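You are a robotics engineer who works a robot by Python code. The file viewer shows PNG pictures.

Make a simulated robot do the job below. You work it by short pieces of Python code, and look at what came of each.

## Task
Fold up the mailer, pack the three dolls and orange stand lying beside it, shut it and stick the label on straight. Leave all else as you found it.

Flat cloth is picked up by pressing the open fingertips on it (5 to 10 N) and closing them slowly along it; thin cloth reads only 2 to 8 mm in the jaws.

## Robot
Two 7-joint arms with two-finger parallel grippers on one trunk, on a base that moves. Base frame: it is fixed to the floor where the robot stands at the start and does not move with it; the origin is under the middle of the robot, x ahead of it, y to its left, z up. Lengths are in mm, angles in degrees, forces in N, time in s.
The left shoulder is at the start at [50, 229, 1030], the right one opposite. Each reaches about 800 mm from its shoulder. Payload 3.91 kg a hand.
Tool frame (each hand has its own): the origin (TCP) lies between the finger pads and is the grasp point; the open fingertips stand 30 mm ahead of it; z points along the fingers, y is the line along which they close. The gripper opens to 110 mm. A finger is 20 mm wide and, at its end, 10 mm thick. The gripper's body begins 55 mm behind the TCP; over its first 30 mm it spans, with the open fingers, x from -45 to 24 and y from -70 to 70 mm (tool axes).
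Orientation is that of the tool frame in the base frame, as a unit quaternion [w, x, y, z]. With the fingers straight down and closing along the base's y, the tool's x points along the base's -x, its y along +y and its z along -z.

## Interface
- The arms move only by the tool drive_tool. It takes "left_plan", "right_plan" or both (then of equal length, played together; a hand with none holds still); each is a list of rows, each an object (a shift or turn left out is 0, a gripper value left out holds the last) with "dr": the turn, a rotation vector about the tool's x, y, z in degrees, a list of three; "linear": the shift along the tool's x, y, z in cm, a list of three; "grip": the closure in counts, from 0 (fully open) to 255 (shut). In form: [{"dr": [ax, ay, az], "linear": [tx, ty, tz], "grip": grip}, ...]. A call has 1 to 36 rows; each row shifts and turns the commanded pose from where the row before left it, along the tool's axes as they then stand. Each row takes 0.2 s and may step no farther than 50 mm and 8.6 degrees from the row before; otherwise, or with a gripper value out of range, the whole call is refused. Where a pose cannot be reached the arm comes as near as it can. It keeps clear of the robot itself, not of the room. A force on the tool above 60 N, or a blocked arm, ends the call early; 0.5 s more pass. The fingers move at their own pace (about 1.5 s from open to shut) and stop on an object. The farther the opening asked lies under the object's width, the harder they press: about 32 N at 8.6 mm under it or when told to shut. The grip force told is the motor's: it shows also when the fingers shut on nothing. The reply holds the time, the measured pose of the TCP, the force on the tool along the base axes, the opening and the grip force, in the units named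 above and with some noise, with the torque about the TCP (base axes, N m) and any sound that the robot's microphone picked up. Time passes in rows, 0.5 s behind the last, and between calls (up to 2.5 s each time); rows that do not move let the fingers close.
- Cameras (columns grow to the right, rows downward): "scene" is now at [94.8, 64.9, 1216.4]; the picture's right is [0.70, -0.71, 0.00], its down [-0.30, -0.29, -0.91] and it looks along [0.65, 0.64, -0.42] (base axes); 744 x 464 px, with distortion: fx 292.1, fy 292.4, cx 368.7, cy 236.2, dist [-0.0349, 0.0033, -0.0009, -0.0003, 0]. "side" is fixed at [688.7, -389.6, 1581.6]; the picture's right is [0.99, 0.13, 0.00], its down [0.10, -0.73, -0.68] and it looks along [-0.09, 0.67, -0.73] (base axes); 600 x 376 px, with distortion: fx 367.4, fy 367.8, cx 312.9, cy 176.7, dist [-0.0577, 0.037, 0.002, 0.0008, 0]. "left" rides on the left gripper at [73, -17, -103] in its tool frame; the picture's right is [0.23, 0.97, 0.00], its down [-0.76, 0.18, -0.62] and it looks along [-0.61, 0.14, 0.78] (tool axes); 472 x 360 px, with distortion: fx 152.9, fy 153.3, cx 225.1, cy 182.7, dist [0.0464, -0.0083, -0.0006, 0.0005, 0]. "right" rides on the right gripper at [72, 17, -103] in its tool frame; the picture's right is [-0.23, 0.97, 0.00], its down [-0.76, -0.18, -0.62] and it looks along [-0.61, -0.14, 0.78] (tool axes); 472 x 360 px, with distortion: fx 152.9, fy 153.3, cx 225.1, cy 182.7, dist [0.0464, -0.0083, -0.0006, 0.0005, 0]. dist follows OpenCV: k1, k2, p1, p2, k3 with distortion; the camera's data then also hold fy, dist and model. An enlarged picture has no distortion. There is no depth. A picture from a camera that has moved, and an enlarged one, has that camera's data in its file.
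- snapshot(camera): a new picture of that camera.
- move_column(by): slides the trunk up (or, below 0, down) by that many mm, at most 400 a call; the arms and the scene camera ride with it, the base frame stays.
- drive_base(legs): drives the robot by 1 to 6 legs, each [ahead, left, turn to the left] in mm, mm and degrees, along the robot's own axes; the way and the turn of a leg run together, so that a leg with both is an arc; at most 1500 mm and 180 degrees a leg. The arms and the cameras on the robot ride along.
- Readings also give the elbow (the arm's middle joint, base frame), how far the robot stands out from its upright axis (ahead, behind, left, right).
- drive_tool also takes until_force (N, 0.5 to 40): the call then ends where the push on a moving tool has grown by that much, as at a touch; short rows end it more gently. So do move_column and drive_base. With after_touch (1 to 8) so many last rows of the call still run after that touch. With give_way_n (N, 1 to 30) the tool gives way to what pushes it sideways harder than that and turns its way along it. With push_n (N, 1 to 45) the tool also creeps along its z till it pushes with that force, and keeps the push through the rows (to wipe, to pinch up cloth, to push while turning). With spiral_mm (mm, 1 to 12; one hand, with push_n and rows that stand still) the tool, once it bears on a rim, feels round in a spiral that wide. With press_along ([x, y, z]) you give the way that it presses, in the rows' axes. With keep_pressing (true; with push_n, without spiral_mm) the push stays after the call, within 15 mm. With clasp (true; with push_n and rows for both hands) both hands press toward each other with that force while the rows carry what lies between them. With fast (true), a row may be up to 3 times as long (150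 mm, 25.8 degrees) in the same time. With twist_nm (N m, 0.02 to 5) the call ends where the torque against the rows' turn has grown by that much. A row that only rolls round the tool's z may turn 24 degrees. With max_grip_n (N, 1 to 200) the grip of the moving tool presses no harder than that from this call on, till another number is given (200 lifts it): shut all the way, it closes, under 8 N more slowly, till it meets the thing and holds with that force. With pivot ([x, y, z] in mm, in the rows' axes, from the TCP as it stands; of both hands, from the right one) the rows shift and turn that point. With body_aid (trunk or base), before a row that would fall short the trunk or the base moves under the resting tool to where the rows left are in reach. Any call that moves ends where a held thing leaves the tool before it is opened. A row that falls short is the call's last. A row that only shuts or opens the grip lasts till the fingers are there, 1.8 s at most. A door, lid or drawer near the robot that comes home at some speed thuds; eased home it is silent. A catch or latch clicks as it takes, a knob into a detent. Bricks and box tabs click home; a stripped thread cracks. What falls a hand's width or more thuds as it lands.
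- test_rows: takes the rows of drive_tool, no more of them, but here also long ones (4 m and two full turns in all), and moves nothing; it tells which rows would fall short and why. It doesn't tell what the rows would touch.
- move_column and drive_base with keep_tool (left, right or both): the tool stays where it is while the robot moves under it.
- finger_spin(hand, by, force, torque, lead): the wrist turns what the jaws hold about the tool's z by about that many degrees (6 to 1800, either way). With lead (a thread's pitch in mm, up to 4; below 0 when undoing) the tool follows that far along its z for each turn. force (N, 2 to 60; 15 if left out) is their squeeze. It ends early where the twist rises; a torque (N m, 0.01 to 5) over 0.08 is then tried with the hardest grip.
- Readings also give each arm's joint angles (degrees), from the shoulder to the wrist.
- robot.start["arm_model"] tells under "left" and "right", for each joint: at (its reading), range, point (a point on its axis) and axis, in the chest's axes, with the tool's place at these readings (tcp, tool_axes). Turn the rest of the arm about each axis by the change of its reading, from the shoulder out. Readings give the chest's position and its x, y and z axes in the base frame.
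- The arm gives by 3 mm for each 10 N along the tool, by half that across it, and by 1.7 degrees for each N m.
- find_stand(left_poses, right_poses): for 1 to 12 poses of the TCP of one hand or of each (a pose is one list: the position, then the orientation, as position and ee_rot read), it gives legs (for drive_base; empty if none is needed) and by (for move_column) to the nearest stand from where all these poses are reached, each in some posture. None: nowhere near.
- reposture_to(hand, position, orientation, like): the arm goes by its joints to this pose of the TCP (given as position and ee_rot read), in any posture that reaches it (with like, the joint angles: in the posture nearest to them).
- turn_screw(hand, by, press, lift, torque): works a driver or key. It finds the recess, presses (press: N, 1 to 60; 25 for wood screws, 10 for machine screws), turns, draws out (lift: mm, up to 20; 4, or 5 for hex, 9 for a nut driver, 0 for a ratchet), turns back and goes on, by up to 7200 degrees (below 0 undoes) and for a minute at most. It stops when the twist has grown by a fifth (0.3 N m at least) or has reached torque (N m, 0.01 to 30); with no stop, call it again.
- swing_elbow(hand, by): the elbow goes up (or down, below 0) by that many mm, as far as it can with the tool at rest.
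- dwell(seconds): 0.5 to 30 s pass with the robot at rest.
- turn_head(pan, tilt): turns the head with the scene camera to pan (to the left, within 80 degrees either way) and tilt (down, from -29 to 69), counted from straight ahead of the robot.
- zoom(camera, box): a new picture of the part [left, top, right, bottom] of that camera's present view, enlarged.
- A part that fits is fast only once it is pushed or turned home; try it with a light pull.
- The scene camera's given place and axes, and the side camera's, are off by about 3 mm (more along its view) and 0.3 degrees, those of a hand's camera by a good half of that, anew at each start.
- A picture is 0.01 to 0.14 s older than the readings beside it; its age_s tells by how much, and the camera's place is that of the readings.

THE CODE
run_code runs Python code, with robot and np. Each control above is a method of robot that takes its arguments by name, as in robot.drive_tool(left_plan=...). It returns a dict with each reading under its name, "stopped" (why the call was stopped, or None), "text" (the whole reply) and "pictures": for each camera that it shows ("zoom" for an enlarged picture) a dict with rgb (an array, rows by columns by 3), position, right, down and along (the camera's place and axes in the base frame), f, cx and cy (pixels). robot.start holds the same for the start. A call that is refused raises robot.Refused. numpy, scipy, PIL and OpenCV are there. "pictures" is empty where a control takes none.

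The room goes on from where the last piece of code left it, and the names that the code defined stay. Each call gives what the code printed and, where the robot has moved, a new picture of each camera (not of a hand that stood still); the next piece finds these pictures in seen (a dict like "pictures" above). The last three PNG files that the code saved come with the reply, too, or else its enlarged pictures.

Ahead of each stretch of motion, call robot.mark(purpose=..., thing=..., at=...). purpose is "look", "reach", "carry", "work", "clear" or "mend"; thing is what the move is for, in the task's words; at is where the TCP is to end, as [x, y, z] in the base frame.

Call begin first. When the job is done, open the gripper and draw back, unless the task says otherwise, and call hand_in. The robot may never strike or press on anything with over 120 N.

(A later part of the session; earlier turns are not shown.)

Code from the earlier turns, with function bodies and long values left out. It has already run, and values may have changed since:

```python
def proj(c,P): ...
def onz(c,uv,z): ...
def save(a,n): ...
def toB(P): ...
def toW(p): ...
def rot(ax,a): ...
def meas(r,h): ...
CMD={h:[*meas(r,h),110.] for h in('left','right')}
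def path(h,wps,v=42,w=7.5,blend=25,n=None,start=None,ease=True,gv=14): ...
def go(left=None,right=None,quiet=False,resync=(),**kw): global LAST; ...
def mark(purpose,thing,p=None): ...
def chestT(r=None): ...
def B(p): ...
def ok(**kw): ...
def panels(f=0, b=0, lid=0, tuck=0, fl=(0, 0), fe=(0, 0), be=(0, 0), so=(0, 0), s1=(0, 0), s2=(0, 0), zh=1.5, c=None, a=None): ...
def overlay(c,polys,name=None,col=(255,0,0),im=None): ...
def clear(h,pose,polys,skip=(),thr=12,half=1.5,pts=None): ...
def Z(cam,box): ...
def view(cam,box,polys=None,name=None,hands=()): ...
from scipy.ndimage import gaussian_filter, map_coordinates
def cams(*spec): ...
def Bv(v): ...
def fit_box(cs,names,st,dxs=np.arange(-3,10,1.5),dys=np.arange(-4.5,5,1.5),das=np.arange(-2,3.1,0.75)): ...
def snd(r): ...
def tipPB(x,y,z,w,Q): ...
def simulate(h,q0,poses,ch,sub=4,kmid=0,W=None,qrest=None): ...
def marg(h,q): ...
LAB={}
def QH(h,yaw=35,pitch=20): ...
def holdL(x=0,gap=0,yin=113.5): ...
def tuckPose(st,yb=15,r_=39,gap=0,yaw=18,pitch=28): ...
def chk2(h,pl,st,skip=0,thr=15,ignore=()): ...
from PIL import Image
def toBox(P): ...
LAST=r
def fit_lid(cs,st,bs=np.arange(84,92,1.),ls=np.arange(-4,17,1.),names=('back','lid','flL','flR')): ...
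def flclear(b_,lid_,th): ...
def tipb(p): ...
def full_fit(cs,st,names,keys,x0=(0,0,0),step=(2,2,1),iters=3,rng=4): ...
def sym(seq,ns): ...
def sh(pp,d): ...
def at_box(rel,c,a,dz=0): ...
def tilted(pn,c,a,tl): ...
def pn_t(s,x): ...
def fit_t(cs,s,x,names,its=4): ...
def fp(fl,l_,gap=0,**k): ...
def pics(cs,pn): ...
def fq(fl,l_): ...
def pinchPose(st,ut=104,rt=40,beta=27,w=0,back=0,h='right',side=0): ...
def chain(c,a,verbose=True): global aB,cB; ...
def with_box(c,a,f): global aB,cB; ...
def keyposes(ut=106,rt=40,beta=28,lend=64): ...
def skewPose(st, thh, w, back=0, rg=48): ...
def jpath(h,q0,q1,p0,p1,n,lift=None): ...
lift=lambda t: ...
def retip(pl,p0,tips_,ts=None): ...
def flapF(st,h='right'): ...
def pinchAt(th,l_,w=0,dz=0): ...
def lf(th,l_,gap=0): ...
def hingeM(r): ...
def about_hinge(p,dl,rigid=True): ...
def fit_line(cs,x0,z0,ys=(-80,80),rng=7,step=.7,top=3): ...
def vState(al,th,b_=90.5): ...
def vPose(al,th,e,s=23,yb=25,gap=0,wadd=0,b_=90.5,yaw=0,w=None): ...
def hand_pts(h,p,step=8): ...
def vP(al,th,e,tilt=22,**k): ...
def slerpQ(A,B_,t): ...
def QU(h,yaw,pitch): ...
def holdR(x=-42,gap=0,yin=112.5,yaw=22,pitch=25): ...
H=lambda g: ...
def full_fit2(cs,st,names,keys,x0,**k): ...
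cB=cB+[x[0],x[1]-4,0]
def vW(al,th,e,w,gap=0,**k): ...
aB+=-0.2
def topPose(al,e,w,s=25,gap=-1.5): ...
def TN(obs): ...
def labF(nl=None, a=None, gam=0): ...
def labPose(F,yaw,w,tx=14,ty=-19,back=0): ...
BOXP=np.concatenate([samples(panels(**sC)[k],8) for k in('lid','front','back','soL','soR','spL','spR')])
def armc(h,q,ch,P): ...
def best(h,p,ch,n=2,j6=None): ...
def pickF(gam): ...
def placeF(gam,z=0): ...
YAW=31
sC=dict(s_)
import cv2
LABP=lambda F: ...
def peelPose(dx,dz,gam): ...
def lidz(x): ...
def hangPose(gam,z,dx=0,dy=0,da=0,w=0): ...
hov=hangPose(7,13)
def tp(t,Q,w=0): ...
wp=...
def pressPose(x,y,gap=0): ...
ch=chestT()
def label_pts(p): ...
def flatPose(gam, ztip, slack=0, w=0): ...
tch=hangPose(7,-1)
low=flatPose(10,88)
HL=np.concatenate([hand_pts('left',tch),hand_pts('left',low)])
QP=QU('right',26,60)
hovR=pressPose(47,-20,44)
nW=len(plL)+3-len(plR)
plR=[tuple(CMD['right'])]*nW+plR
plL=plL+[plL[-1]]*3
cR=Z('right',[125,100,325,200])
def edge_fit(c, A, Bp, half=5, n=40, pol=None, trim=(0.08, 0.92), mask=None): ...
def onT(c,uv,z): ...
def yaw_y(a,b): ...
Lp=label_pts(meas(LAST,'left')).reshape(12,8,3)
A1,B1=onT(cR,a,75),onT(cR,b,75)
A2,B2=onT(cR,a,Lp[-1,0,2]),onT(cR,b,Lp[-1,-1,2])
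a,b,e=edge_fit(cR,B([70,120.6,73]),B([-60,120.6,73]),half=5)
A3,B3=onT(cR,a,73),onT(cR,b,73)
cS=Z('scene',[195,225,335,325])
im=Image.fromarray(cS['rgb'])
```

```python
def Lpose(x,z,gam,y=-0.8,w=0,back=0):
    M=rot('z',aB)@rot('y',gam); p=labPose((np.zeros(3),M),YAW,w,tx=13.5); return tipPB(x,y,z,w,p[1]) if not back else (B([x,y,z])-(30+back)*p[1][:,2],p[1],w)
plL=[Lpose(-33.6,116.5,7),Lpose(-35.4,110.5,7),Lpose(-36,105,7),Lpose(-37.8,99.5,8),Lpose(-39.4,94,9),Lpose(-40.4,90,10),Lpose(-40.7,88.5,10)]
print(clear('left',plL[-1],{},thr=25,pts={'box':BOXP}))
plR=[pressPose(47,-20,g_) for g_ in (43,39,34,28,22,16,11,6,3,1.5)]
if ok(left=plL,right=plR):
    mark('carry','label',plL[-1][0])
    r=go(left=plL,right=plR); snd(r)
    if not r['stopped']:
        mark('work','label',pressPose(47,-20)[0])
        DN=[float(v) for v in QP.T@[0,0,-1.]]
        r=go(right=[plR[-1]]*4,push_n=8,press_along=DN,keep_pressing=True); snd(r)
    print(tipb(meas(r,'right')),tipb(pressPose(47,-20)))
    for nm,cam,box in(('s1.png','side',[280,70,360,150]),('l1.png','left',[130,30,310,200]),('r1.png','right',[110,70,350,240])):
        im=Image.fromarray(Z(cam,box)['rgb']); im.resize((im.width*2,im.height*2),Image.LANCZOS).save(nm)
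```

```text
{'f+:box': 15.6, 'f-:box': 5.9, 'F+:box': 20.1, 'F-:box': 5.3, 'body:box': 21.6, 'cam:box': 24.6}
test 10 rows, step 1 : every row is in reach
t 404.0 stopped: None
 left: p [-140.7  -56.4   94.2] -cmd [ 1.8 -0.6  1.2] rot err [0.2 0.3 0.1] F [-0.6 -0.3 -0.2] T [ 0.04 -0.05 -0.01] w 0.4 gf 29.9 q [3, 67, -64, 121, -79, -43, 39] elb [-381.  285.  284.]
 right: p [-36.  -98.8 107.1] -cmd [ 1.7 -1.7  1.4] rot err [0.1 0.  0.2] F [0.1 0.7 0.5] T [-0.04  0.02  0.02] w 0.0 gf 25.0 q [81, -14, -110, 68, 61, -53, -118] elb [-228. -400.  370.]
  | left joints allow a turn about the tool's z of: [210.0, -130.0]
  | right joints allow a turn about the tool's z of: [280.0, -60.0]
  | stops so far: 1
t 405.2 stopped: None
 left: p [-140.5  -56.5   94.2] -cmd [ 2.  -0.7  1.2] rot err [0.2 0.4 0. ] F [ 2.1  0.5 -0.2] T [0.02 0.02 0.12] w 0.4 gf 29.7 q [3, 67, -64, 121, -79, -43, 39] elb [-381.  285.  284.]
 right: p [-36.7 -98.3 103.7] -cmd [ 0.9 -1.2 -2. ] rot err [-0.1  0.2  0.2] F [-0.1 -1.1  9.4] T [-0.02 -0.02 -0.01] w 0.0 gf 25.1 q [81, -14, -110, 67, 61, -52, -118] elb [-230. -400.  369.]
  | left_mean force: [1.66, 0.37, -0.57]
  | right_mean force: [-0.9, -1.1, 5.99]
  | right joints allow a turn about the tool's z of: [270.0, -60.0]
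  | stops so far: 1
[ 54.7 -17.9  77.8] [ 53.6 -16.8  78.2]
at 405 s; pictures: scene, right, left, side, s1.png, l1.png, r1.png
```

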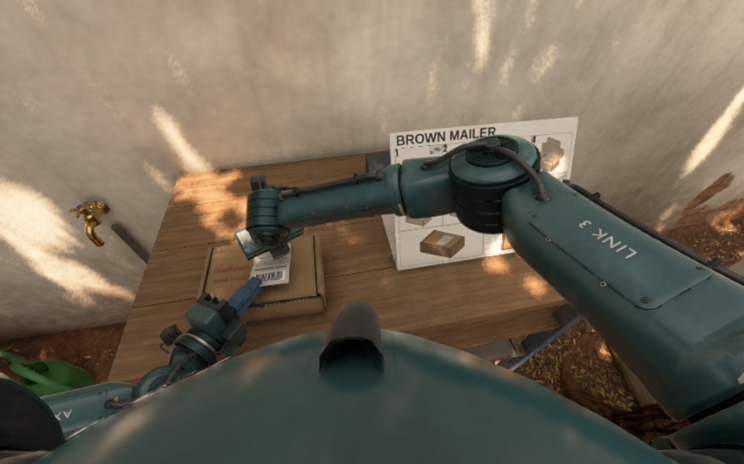

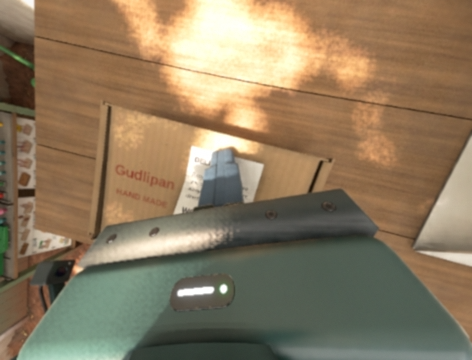

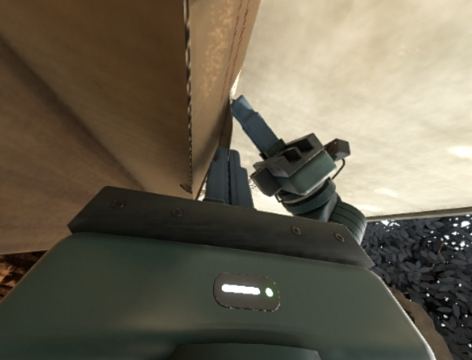

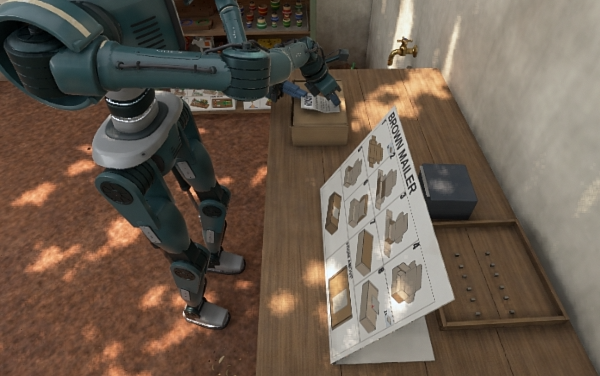

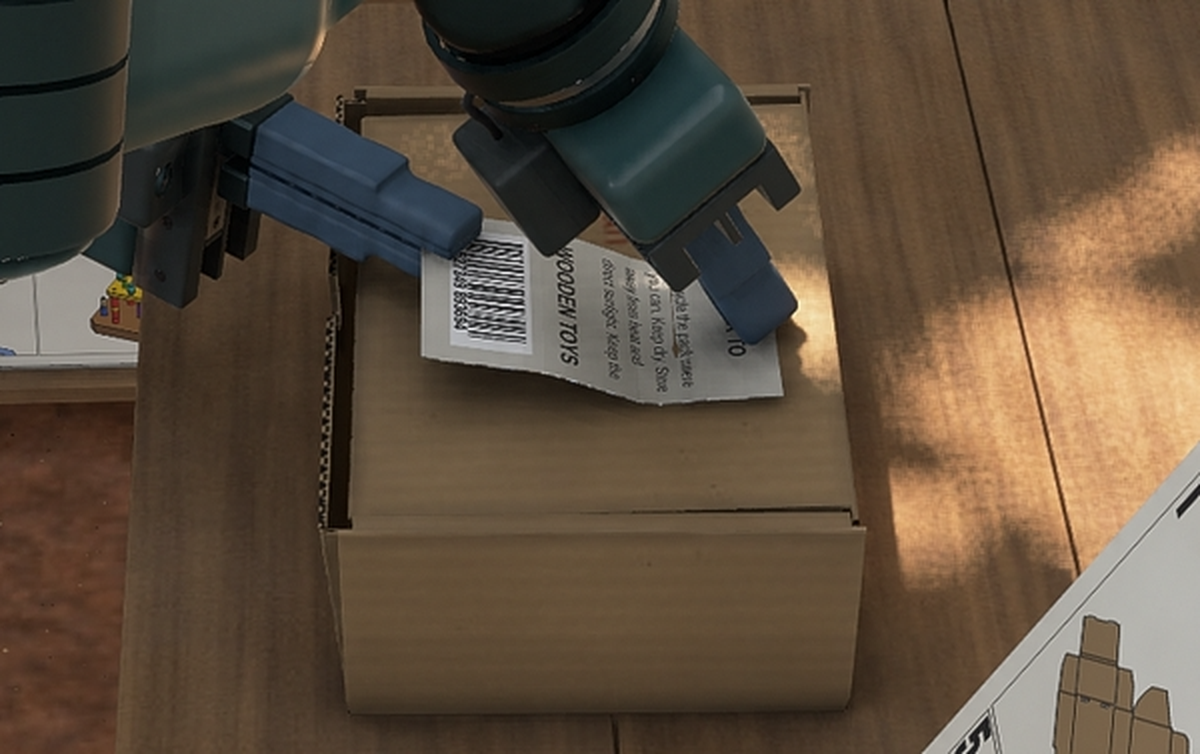

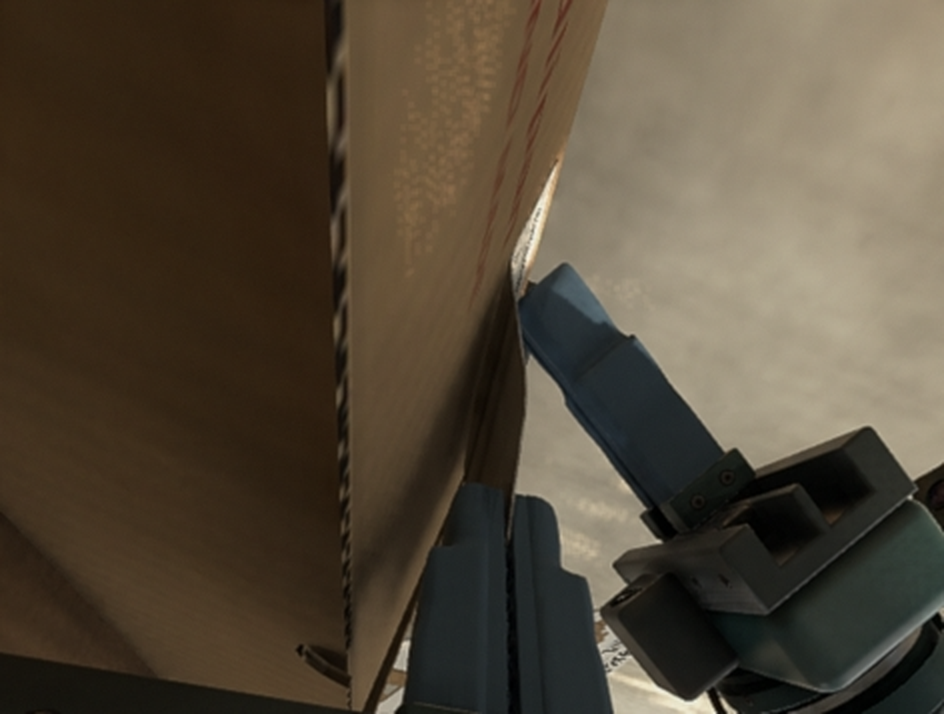

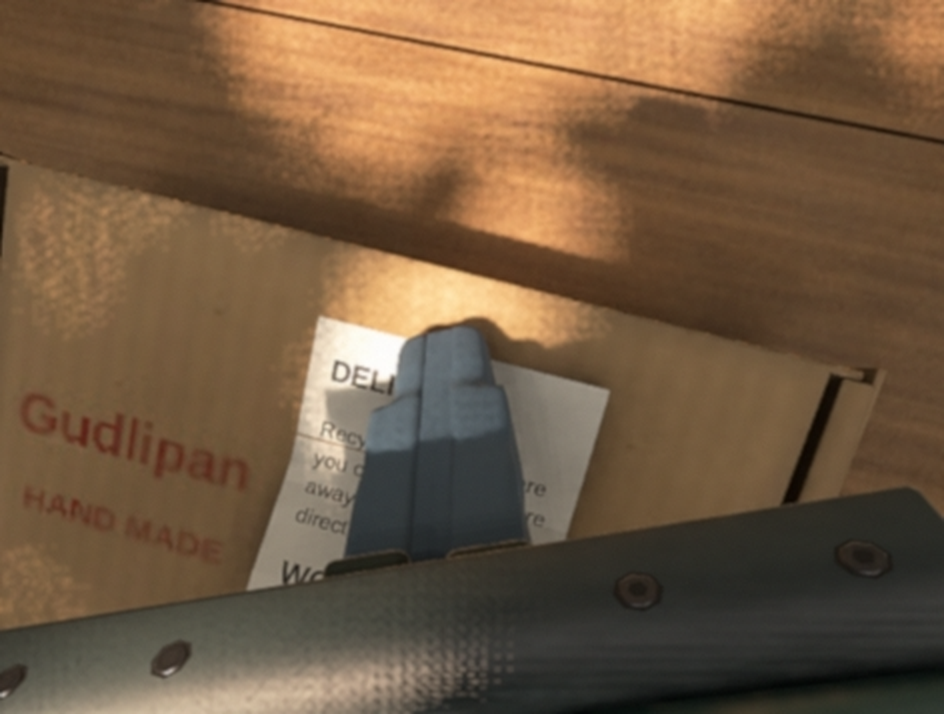

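```python
cR=Z('right',[95,90,345,210])
a,b,e=edge_fit(cR,B([77,105,75]),B([77,-105,75]),half=5,mask=lambda t:.3<t<.72); A1,B1=onT(cR,a,75),onT(cR,b,75); y1=yaw_y(A1,B1); print('lid rear',toBox(A1).round(1),toBox(B1).round(1),round(y1,2),e)
a,b,e=edge_fit(cR,B([57.5,17,74.6]),B([57.5,-58,74.6]),half=7,trim=(.04,.96),mask=lambda t:.25<t<.7); A2,B2=onT(cR,a,74.6),onT(cR,b,74.6); y2=yaw_y(A2,B2); print('label far',toBox(A2).round(1),toBox(B2).round(1),round(y2,2),e)
p0,Q0,_=CMD['left']; up=Q0[:,1]*np.sign(Q0[2,1])
o1=(p0+up*3,Q0,9); o2=(p0+up*3-Q0[:,2]*34+[0,0,1],Q0,9)
QA=QH('left',33,20)
def holdL2(x=-40,gap=0,yin=113.5):
    corner=B([x,yin,73.6]); tip=corner+QA[:,0]*10-QA[:,1]*(-10.5 if QA[2,1]>0 else 10.5); return (tip-30*QA[:,2]+[0,0,gap],QA,1)
plL=[o1,o1]+path('left',[o2,tipPB(-62,85,104,1,slerpQ(Q0,QA,.6)),holdL2(gap=14),holdL2(gap=1)],start=o1,v=20,blend=14,gv=8)
print([tipb(p).round().tolist() for p in plL])
for p in plL: print(clear('left',p,{},thr=10,pts={'box':BOXP,'R':hand_pts('right',CMD['right'])}),end=' ')
q=simulate('left',LAST['left_joint angles'],plL,chestT(),sub=2,kmid=.012); print(round(min(marg('left',k) for k in q)),q[-1].round())
if abs(y1-y2)<1.5 and ok(left=plL):
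    mark('clear','label',plL[-1][0])
    r=go(left=plL); snd(r)
    for nm,cam,box in(('s1.png','side',[280,70,360,150]),('l1.png','left',[130,30,330,230]),('sc.png','scene',[190,225,335,325])):
        im=Image.fromarray(Z(cam,box)['rgb']); im.resize((int(im.width*1.8),int(im.height*1.8)),Image.LANCZOS).save(nm)
```

```text
lid rear [ 76.7 105.1  75. ] [  76.9 -105.    75. ] -1.76 0.1815400076646927
label far [58.1 17.  74.6] [ 58.6 -57.9  74.6] -1.49 0.1319542015493096
[[-40.0, -1.0, 92.0], [-40.0, -1.0, 92.0], [-48.0, 4.0, 93.0], [-64.0, 16.0, 97.0], [-67.0, 34.0, 99.0], [-65.0, 53.0, 101.0], [-63.0, 72.0, 103.0], [-57.0, 91.0, 103.0], [-44.0, 105.0, 100.0], [-32.0, 119.0, 94.0], [-32.0, 120.0, 84.0]]
{'f-:box': 4.6, 'F-:box': 3.8} {'f-:box': 4.6, 'F-:box': 3.8} {'f-:box': 6.0, 'F-:box': 5.7} {'F-:box': 7.6} {} {} {} {} {} {} {'f-:box': 1.1, 'F-:box': 9.5} 19 [ -0.  89. -61. 118. -89. -35.  63.]
test 11 rows, step 1 : every row is in reach
t 407.9 stopped: None
 left: p [-127.8   64.5   96.1] -cmd [ 0.1 -0.   1.4] rot err [0.1 0.2 0.1] F [0.2 0.2 0.2] T [0.02 0.03 0.01] w 0.0 gf 22.1 q [1, 89, -61, 118, -89, -35, 62] elb [-382.  317.  395.]
 right: p [-36.7 -98.3 103.7] -cmd [0. 0. 0.] rot err [0.  0.4 0.2] F [-0.7 -0.9  8.3] T [-0.01 -0.01  0.03] w 0.0 gf 25.2 q [81, -14, -110, 67, 61, -52, -118] elb [-230. -400.  369.]
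  | left joints allow a turn about the tool's z of: [230.0, -110.0]
  | stops so far: 1
at 408 s; pictures: scene, left, side, s1.png, l1.png, sc.png
```

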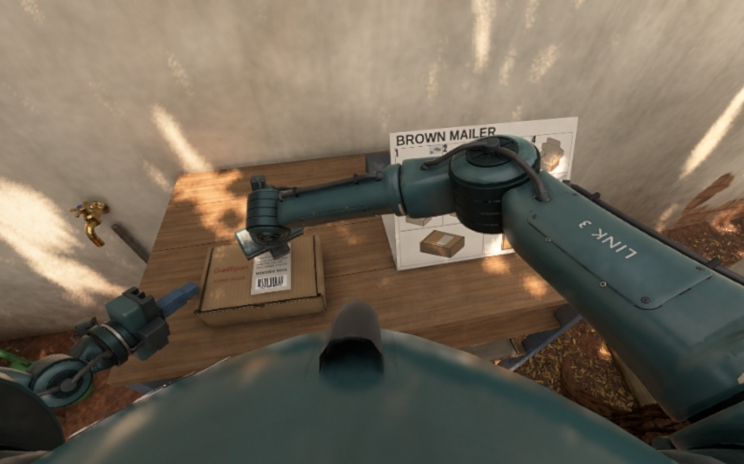

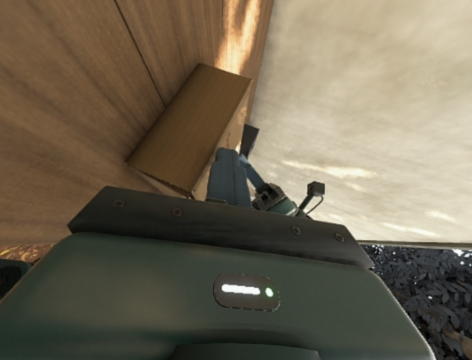

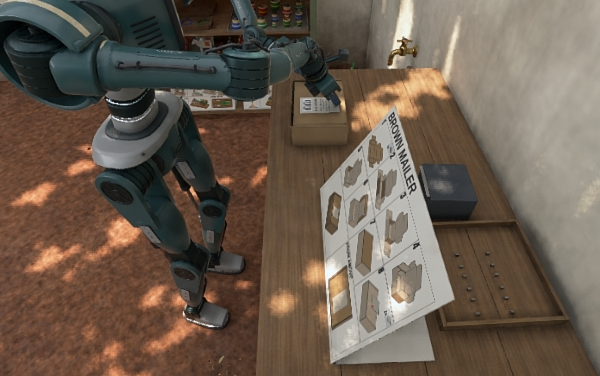

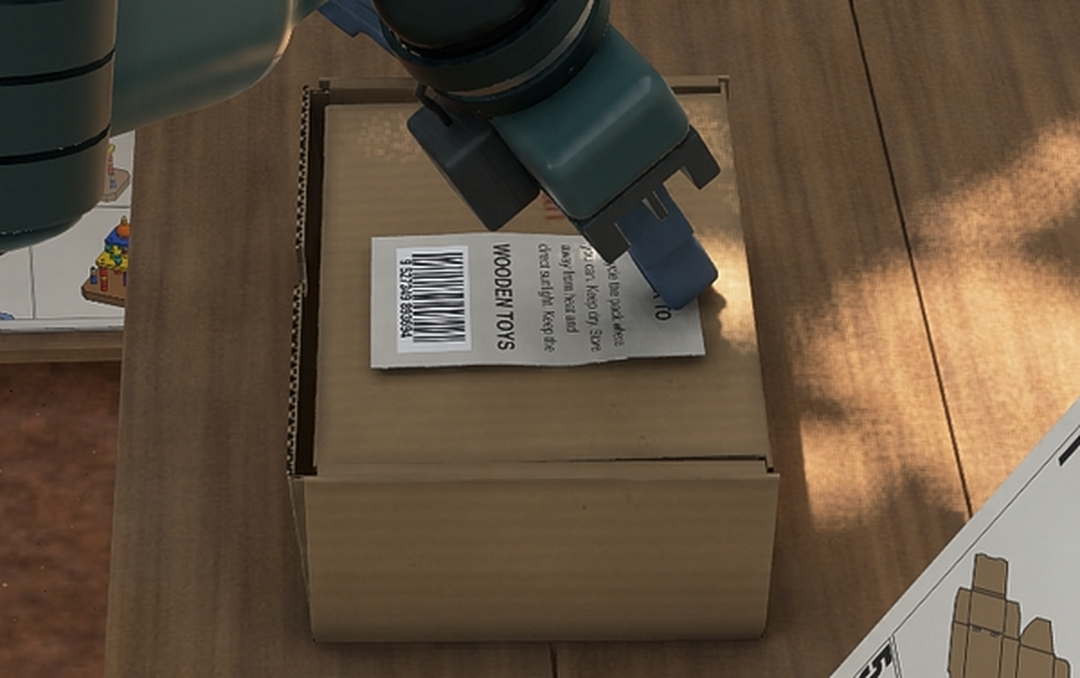

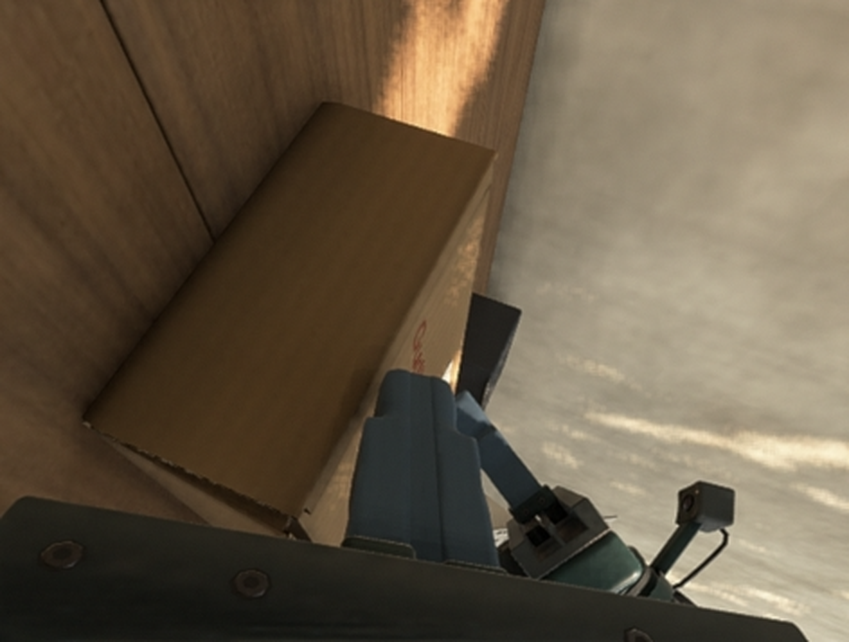

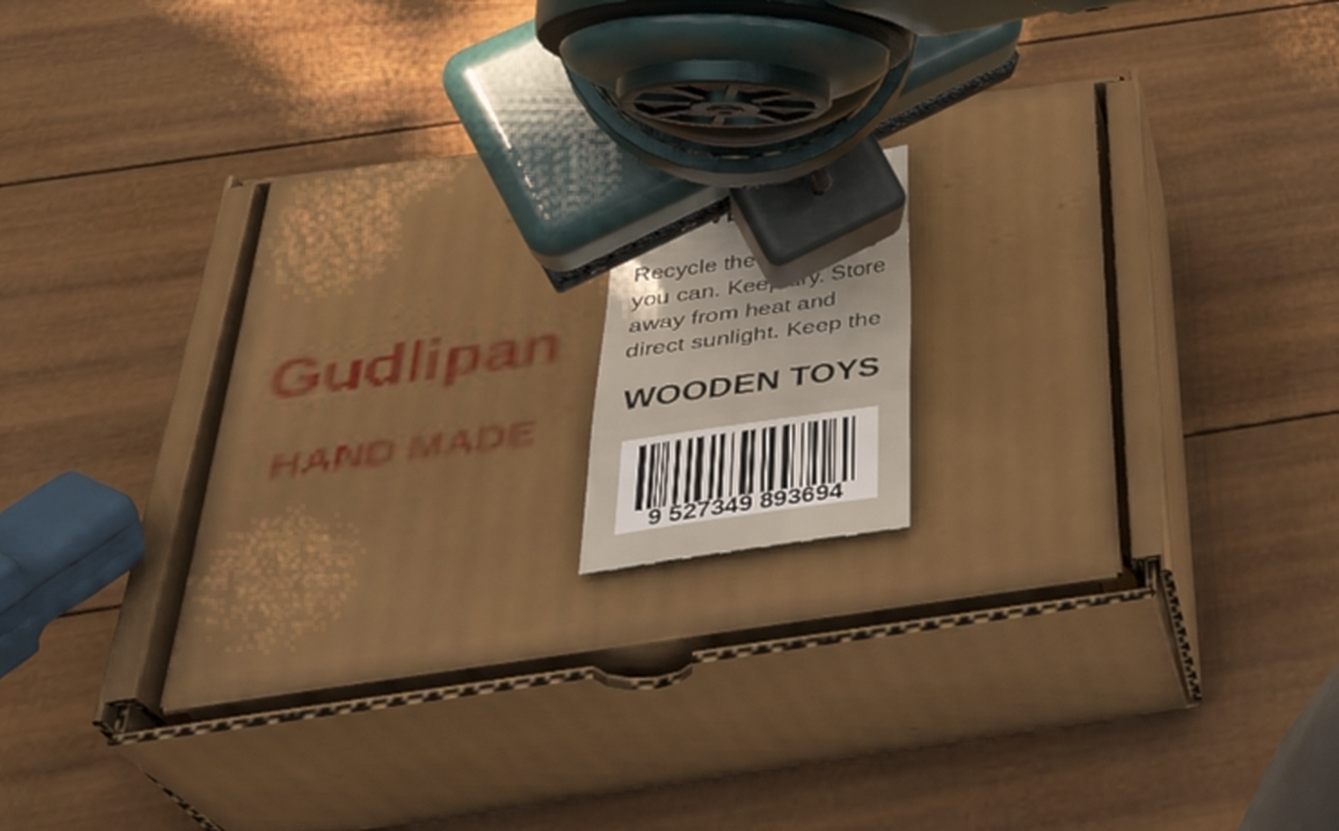

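```python
hl=holdL2(gap=1,yin=111.5)
mark('work','mailer left side wall',holdL2(yin=111.5)[0])
r=go(left=[hl]*4,push_n=20,press_along=[float(v) for v in QA.T@[0,0,-1.]],keep_pressing=True); snd(r)
def wipe(pts,v=14):
    p0=np.array(CMD['right'][0]); z0=p0-pressPose(*pts[0])[0]
    return path('right',[(pressPose(*q_)[0]+z0,QP,1) for q_ in pts[1:]],start=(p0,QP,1),v=v,blend=5)
CMD['right'][1]=QP; CMD['right'][2]=1.
plR=wipe([(48,-21),(-48,-21)])
if not r['stopped'] and ok(right=plR):
    mark('work','label',plR[-1][0])
    r=go(right=plR+[plR[-1]]*2,push_n=8,press_along=DN); snd(r); print(tipb(meas(r,'right')))
    for nm,cam,box in(('s1.png','side',[280,70,360,150]),('r1.png','right',[90,40,380,240]),('l1.png','left',[200,110,290,200])):
        im=Image.fromarray(Z(cam,box)['rgb']); im.resize((int(im.width*2),int(im.height*2)),Image.LANCZOS).save(nm)
```

```text
t 408.9 stopped: None
 left: p [-127.4   62.6   89.4] -cmd [ 0.5  0.1 -5.3] rot err [-1.3 -0.   0.1] F [-4.4  2.4 18. ] T [-0.31 -0.24 -0.03] w 0.0 gf 21.7 q [0, 87, -62, 116, -91, -36, 63] elb [-380.  316.  385.]
 right: p [-36.9 -98.3 103.7] -cmd [-0.2 -0.1  0. ] rot err [0.  0.6 0.3] F [ 0.9 -0.5  8.7] T [ 0.01 -0.11 -0.03] w 0.0 gf 24.9 q [81, -14, -110, 67, 60, -52, -118] elb [-230. -400.  369.]
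  | left_mean force: [-3.47, 1.6, 13.45]
  | right_mean force: [1.37, 0.12, 7.25]
  | left joints allow a turn about the tool's z of: [230.0, -110.0]
  | stops so far: 1
test 8 rows, step 1 : every row is in reach
t 411.1 stopped: None
 left: p [-127.2   61.5   89.7] -cmd [ 0.2 -1.1  0.3] rot err [-1.7 -0.3  0.1] F [-4.7  0.2 19.3] T [-0.36 -0.25 -0.12] w 0.0 gf 21.7 q [0, 86, -62, 116, -92, -36, 64] elb [-379.  316.  385.]
 right: p [-131.4  -96.   101.2] -cmd [ 1.3 -0.7  1.5] rot err [-0.2  0.8  0.2] F [ 3.4 -0.3  8.8] T [-0.02 -0.2  -0.04] w 0.0 gf 24.7 q [82, -11, -112, 89, 49, -62, -98] elb [-229. -416.  369.]
  | left_mean force: [-4.8, -0.4, 19.21]
  | right_mean force: [4.32, 0.22, 8.03]
  | right joints allow a turn about the tool's z of: [220.0, -90.0]
  | stops so far: 1
[-39.8 -18.5  75.4]
at 411 s; pictures: scene, right, left, side, s1.png, r1.png, l1.png
```

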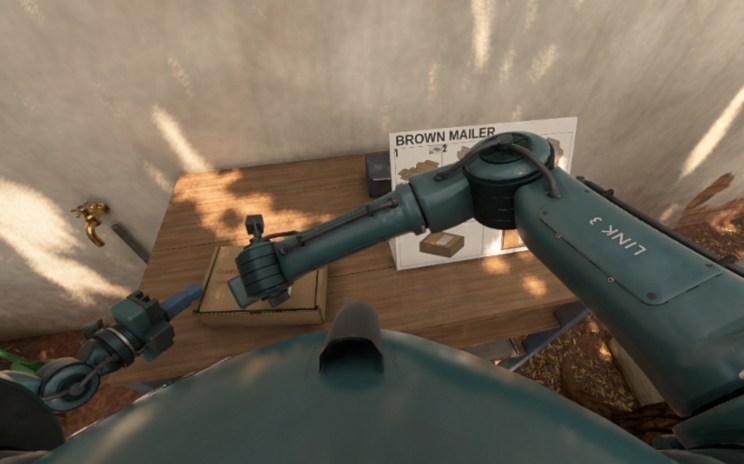

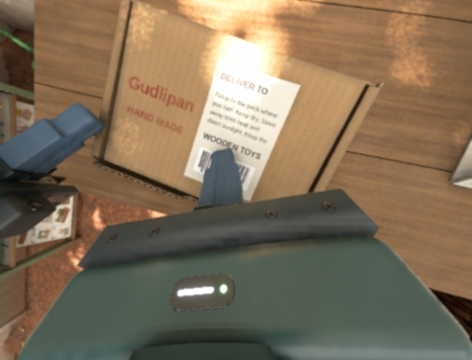

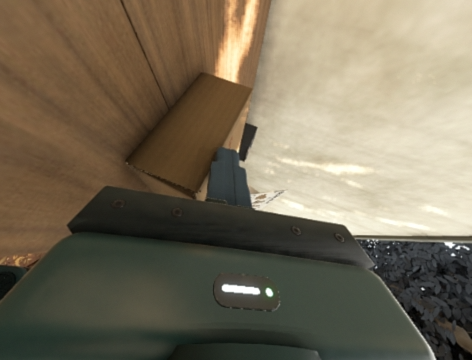

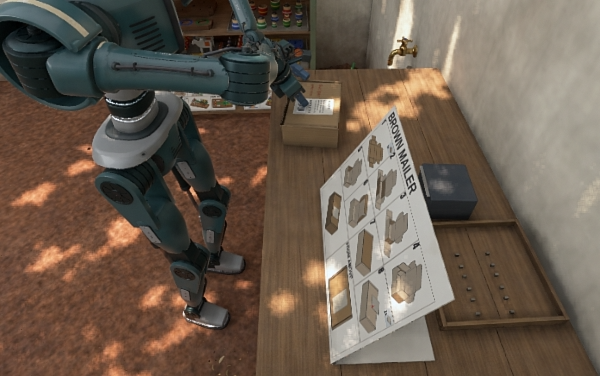

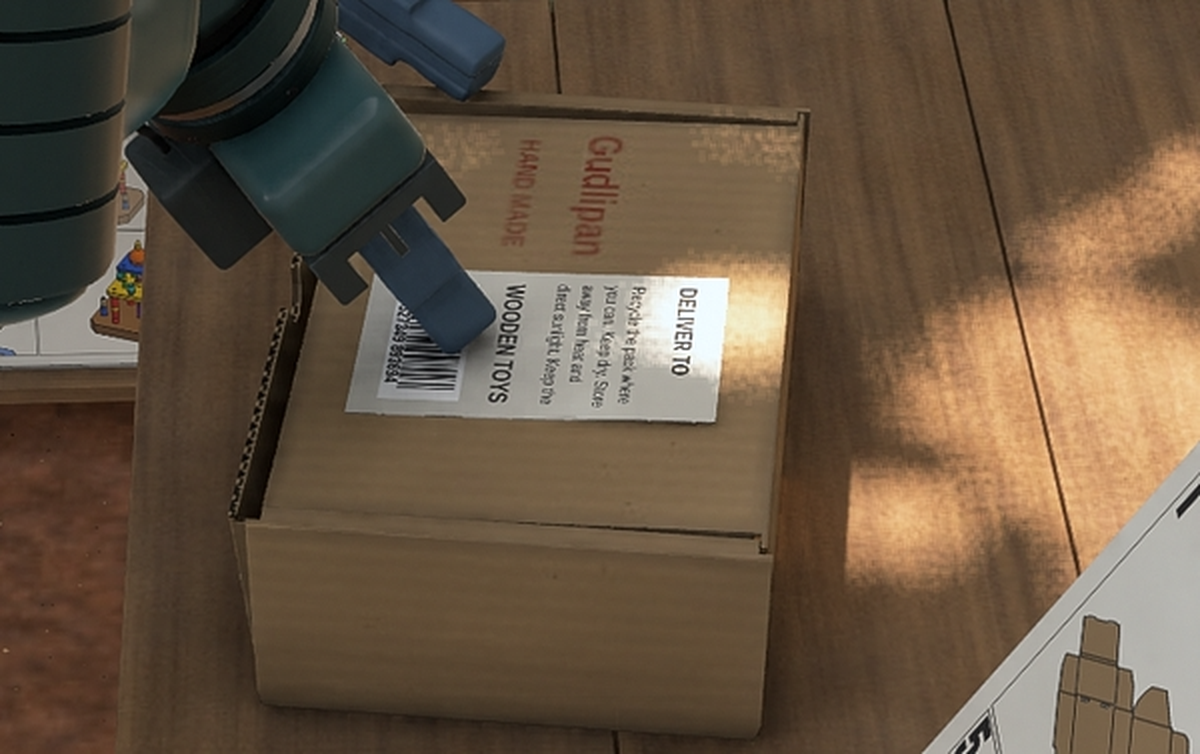

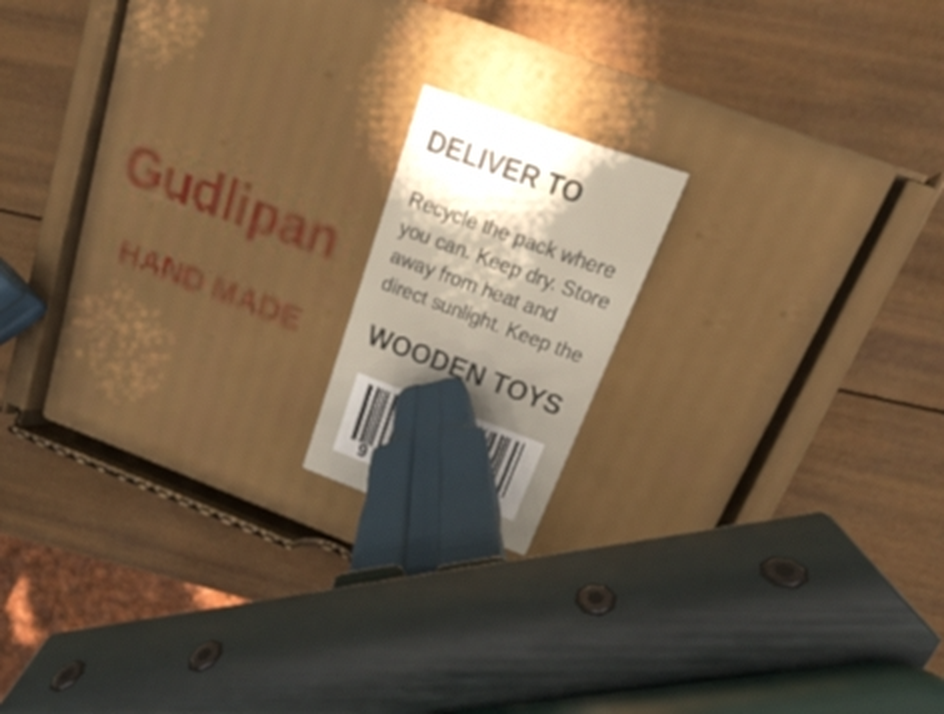

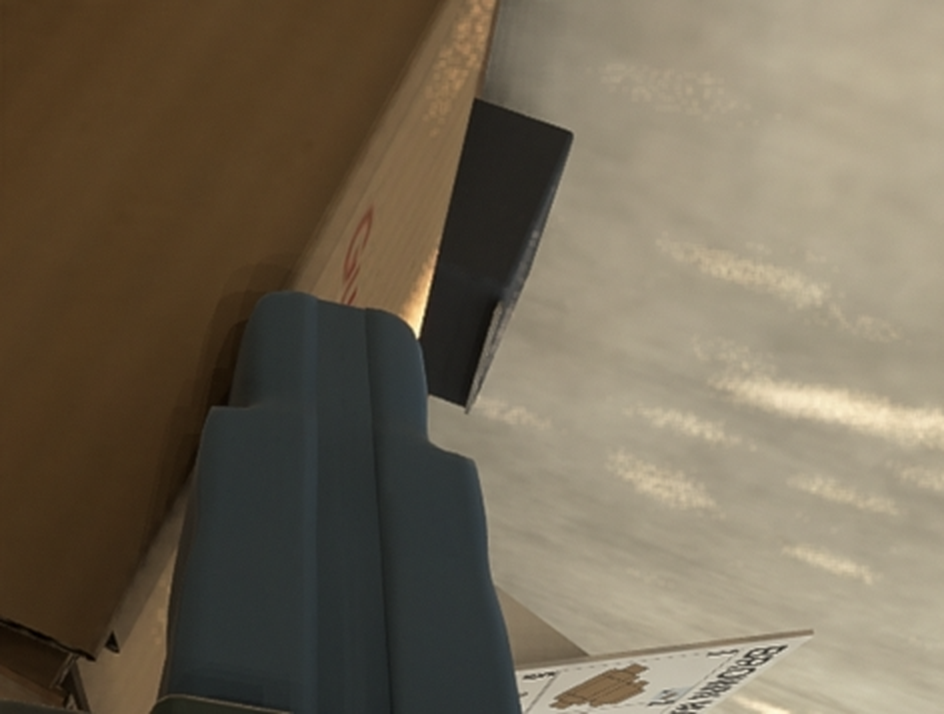

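```python
cs=cams(('side',[275,70,360,155]),('right',[60,0,420,260]),('left',[90,40,300,230]),('scene',[185,225,340,335]))
f4=fit_box(cs,['front','soL','soR','spL','spR','lid'],sC,dxs=np.arange(-22,-3,2),dys=np.arange(-10,5,2),das=np.arange(-9,-2,1)); print(f4)
s_,x=full_fit(cs,sC,['front','soL','soR','spL','spR','lid'],[('lid',None,.5)],x0=tuple(f4[0][1:]),step=(1,1,.4),iters=2)
cB=cB+[x[0],x[1],0]; aB=aB+x[2]; print(cB,aB)
cR=Z('right',[90,20,380,240])
def label_edges(c,mask=None):
    out={}
    for k,(A_,B__) in dict(far=((57.5,17),(57.5,-58)),left=((57,17.5),(-57,17.5)),right=((57,-58),(-57,-58))).items():
        PA,PB=B([*A_,lidz(A_[0])+.4]),B([*B__,lidz(B__[0])+.4]); a,b,e=edge_fit(c,PA,PB,half=7,trim=(.05,.85))
        out[k]=(toBox(onT(c,a,PA[2])).round(1)[:2].tolist(),toBox(onT(c,b,PB[2])).round(1)[:2].tolist())
    return out
print(label_edges(cR))
ct=toBox(meas(LAST,'right')[0]+30*QP[:,2]-8.5*QP[:,0]); print('finger at',ct.round(1))
im=overlay(cR,[panels(**sC)['lid'],[B([a_,b_,lidz(a_)]) for a_,b_ in((57.5,18),(57.5,-58),(-58,-58),(-58,18),(57.5,18))]]); save(im,'r1.png')
```

```text
[[248.  -14.   -2.   -7. ]
 [238.  -12.   -2.   -7. ]
 [234.2 -14.   -2.   -8. ]
 [233.9 -14.    0.   -7. ]]
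249.2 [np.float64(-13.0), np.float64(-2.0), np.float64(-7.0)] {'b': 90.5, 'lid': 91.95, 'tuck': 88, 'fl': (90, 90)}
251.1 [np.float64(-13.5), np.float64(-1.5), np.float64(-6.8)] {'b': 90.5, 'lid': 91.45, 'tuck': 88, 'fl': (90, 90)}
[-90.5 -74.    0. ] -8.6
{'far': ([54.1, 17.1], [54.7, -58.2]), 'left': ([57.1, 13.7], [-56.6, 13.0]), 'right': ([56.8, -61.6], [-57.1, -62.3])}
finger at [-30.7 -23.7  71. ]
at 411 s; pictures: r1.png
```

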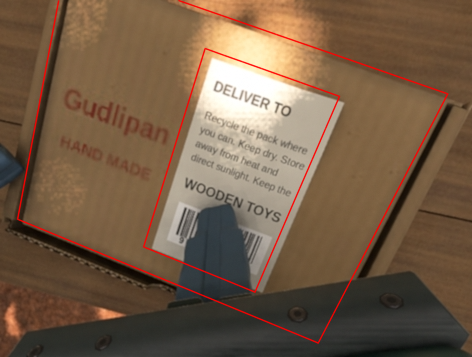

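```python
cB=cB+Bv([-3.5,-4,0])
ct=toBox(CMD['right'][0]+30*QP[:,2]-8.5*QP[:,0]); print(ct.round(1))
plR=wipe([(ct[0],ct[1]),(-46,-24),(-46,-44),(46,-44),(46,4),(-47,4)],v=17)
print(len(plR))
q=simulate('right',LAST['right_joint angles'],plR,chestT(),sub=2,kmid=.012); print('margin',round(min(marg('right',k) for k in q)))
LH={'L':hand_pts('left',CMD['left'])}; print('hand gap',min(min(clear('right',p,{},thr=99,pts=LH).values(),default=99) for p in plR))
if ok(right=plR):
    mark('work','label',plR[-1][0])
    r=go(right=plR+[plR[-1]],push_n=6,press_along=DN); snd(r); print(tipb(meas(r,'right')))
    for nm,cam,box in(('s1.png','side',[275,70,360,155]),('r1.png','right',[90,20,400,240])):
        im=Image.fromarray(Z(cam,box)['rgb']); im.resize((int(im.width*2),int(im.height*2)),Image.LANCZOS).save(nm)
```

```text
[-27.2 -19.7  71. ]
17
margin 8
hand gap 62.0
test 17 rows, step 1 : every row is in reach
t 415.1 stopped: None
 left: p [-127.3   60.3   88.4] -cmd [ 0.1 -2.3 -1. ] rot err [-1.8 -0.   0.1] F [-2.7  1.6 21. ] T [-0.33 -0.33 -0.05] w 0.0 gf 21.2 q [0, 86, -62, 116, -92, -36, 63] elb [-384.  318.  384.]
 right: p [-150.   -70.8   97.8] -cmd [-2.6 -1.2 -2.6] rot err [0.1 0.3 0.2] F [ 1.3 -1.4  4. ] T [-0.03 -0.08  0.01] w 0.0 gf 25.0 q [80, -15, -112, 87, 49, -64, -97] elb [-230. -392.  366.]
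  | right joints allow a turn about the tool's z of: [210.0, -80.0]
  | stops so far: 1
[-43.1   6.5  71.9]
at 415 s; pictures: scene, right, side, s1.png, r1.png
```

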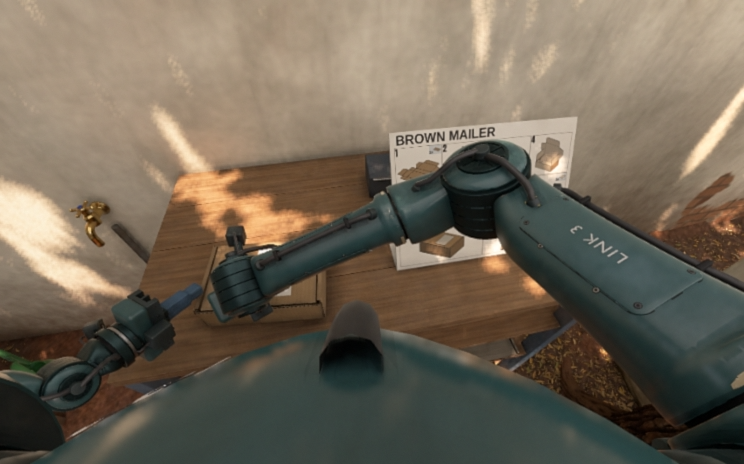

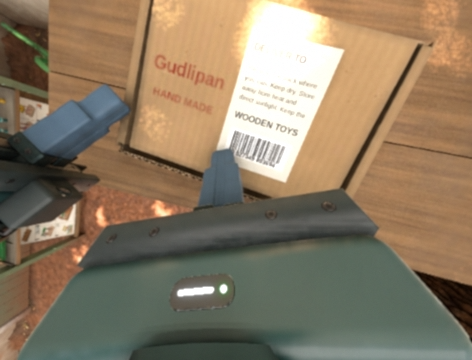

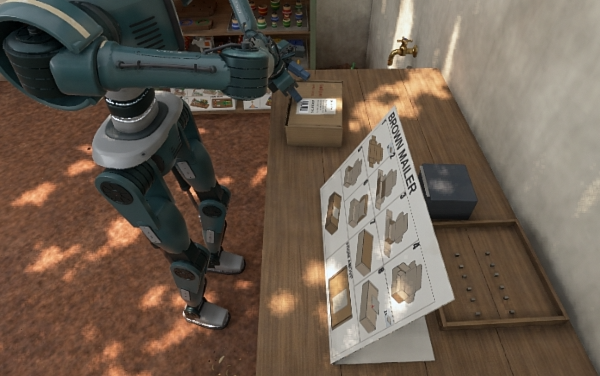

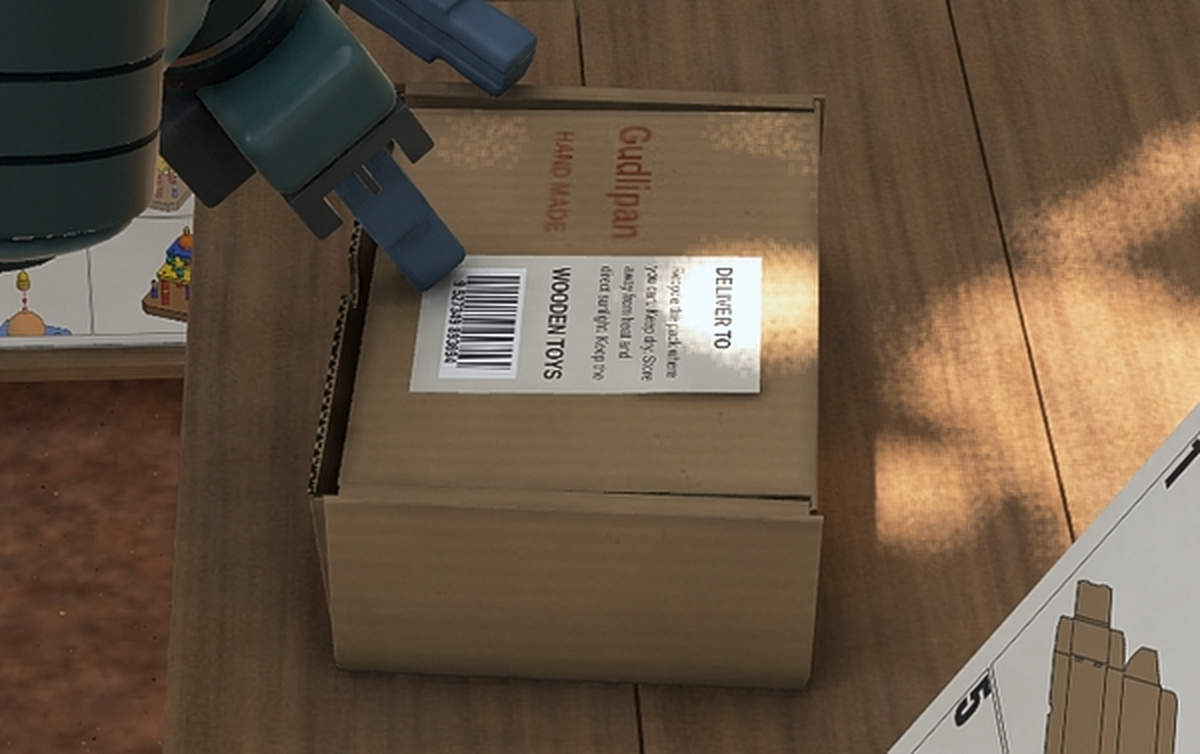

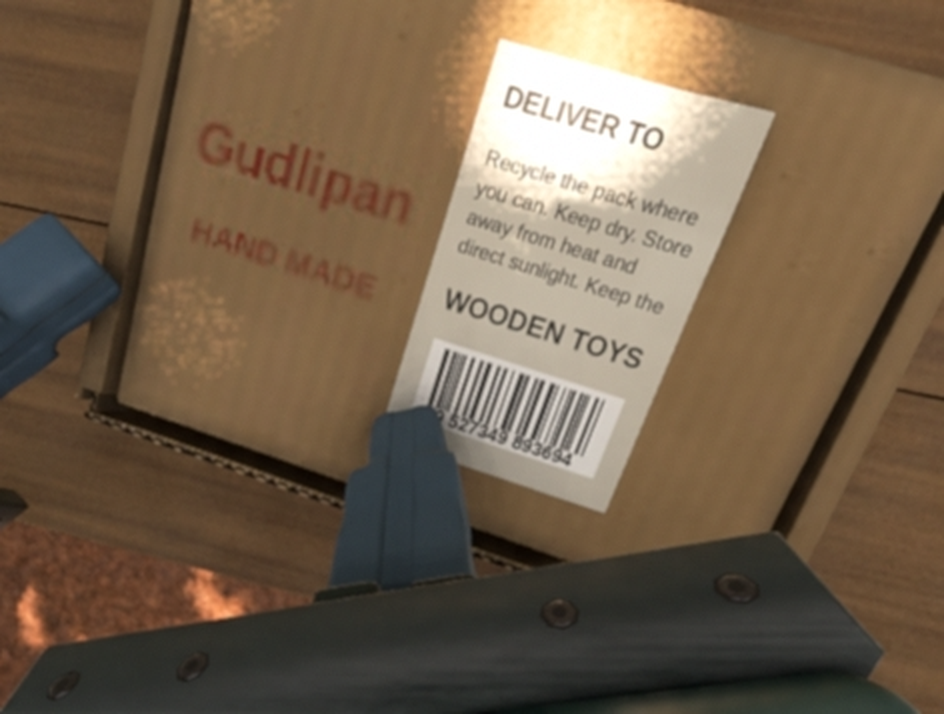

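```python
for nm,cam,box in(('s1.png','side',[293,103,343,123]),('r1.png','right',[220,0,360,110]),('l1.png','left',[205,100,275,175])):
    c=Z(cam,box); im=Image.fromarray(c['rgb']); k=1400/im.width; im.resize((1400,int(im.height*k)),Image.LANCZOS).save(nm)
```

```text
at 415 s; pictures: s1.png, r1.png, l1.png
```

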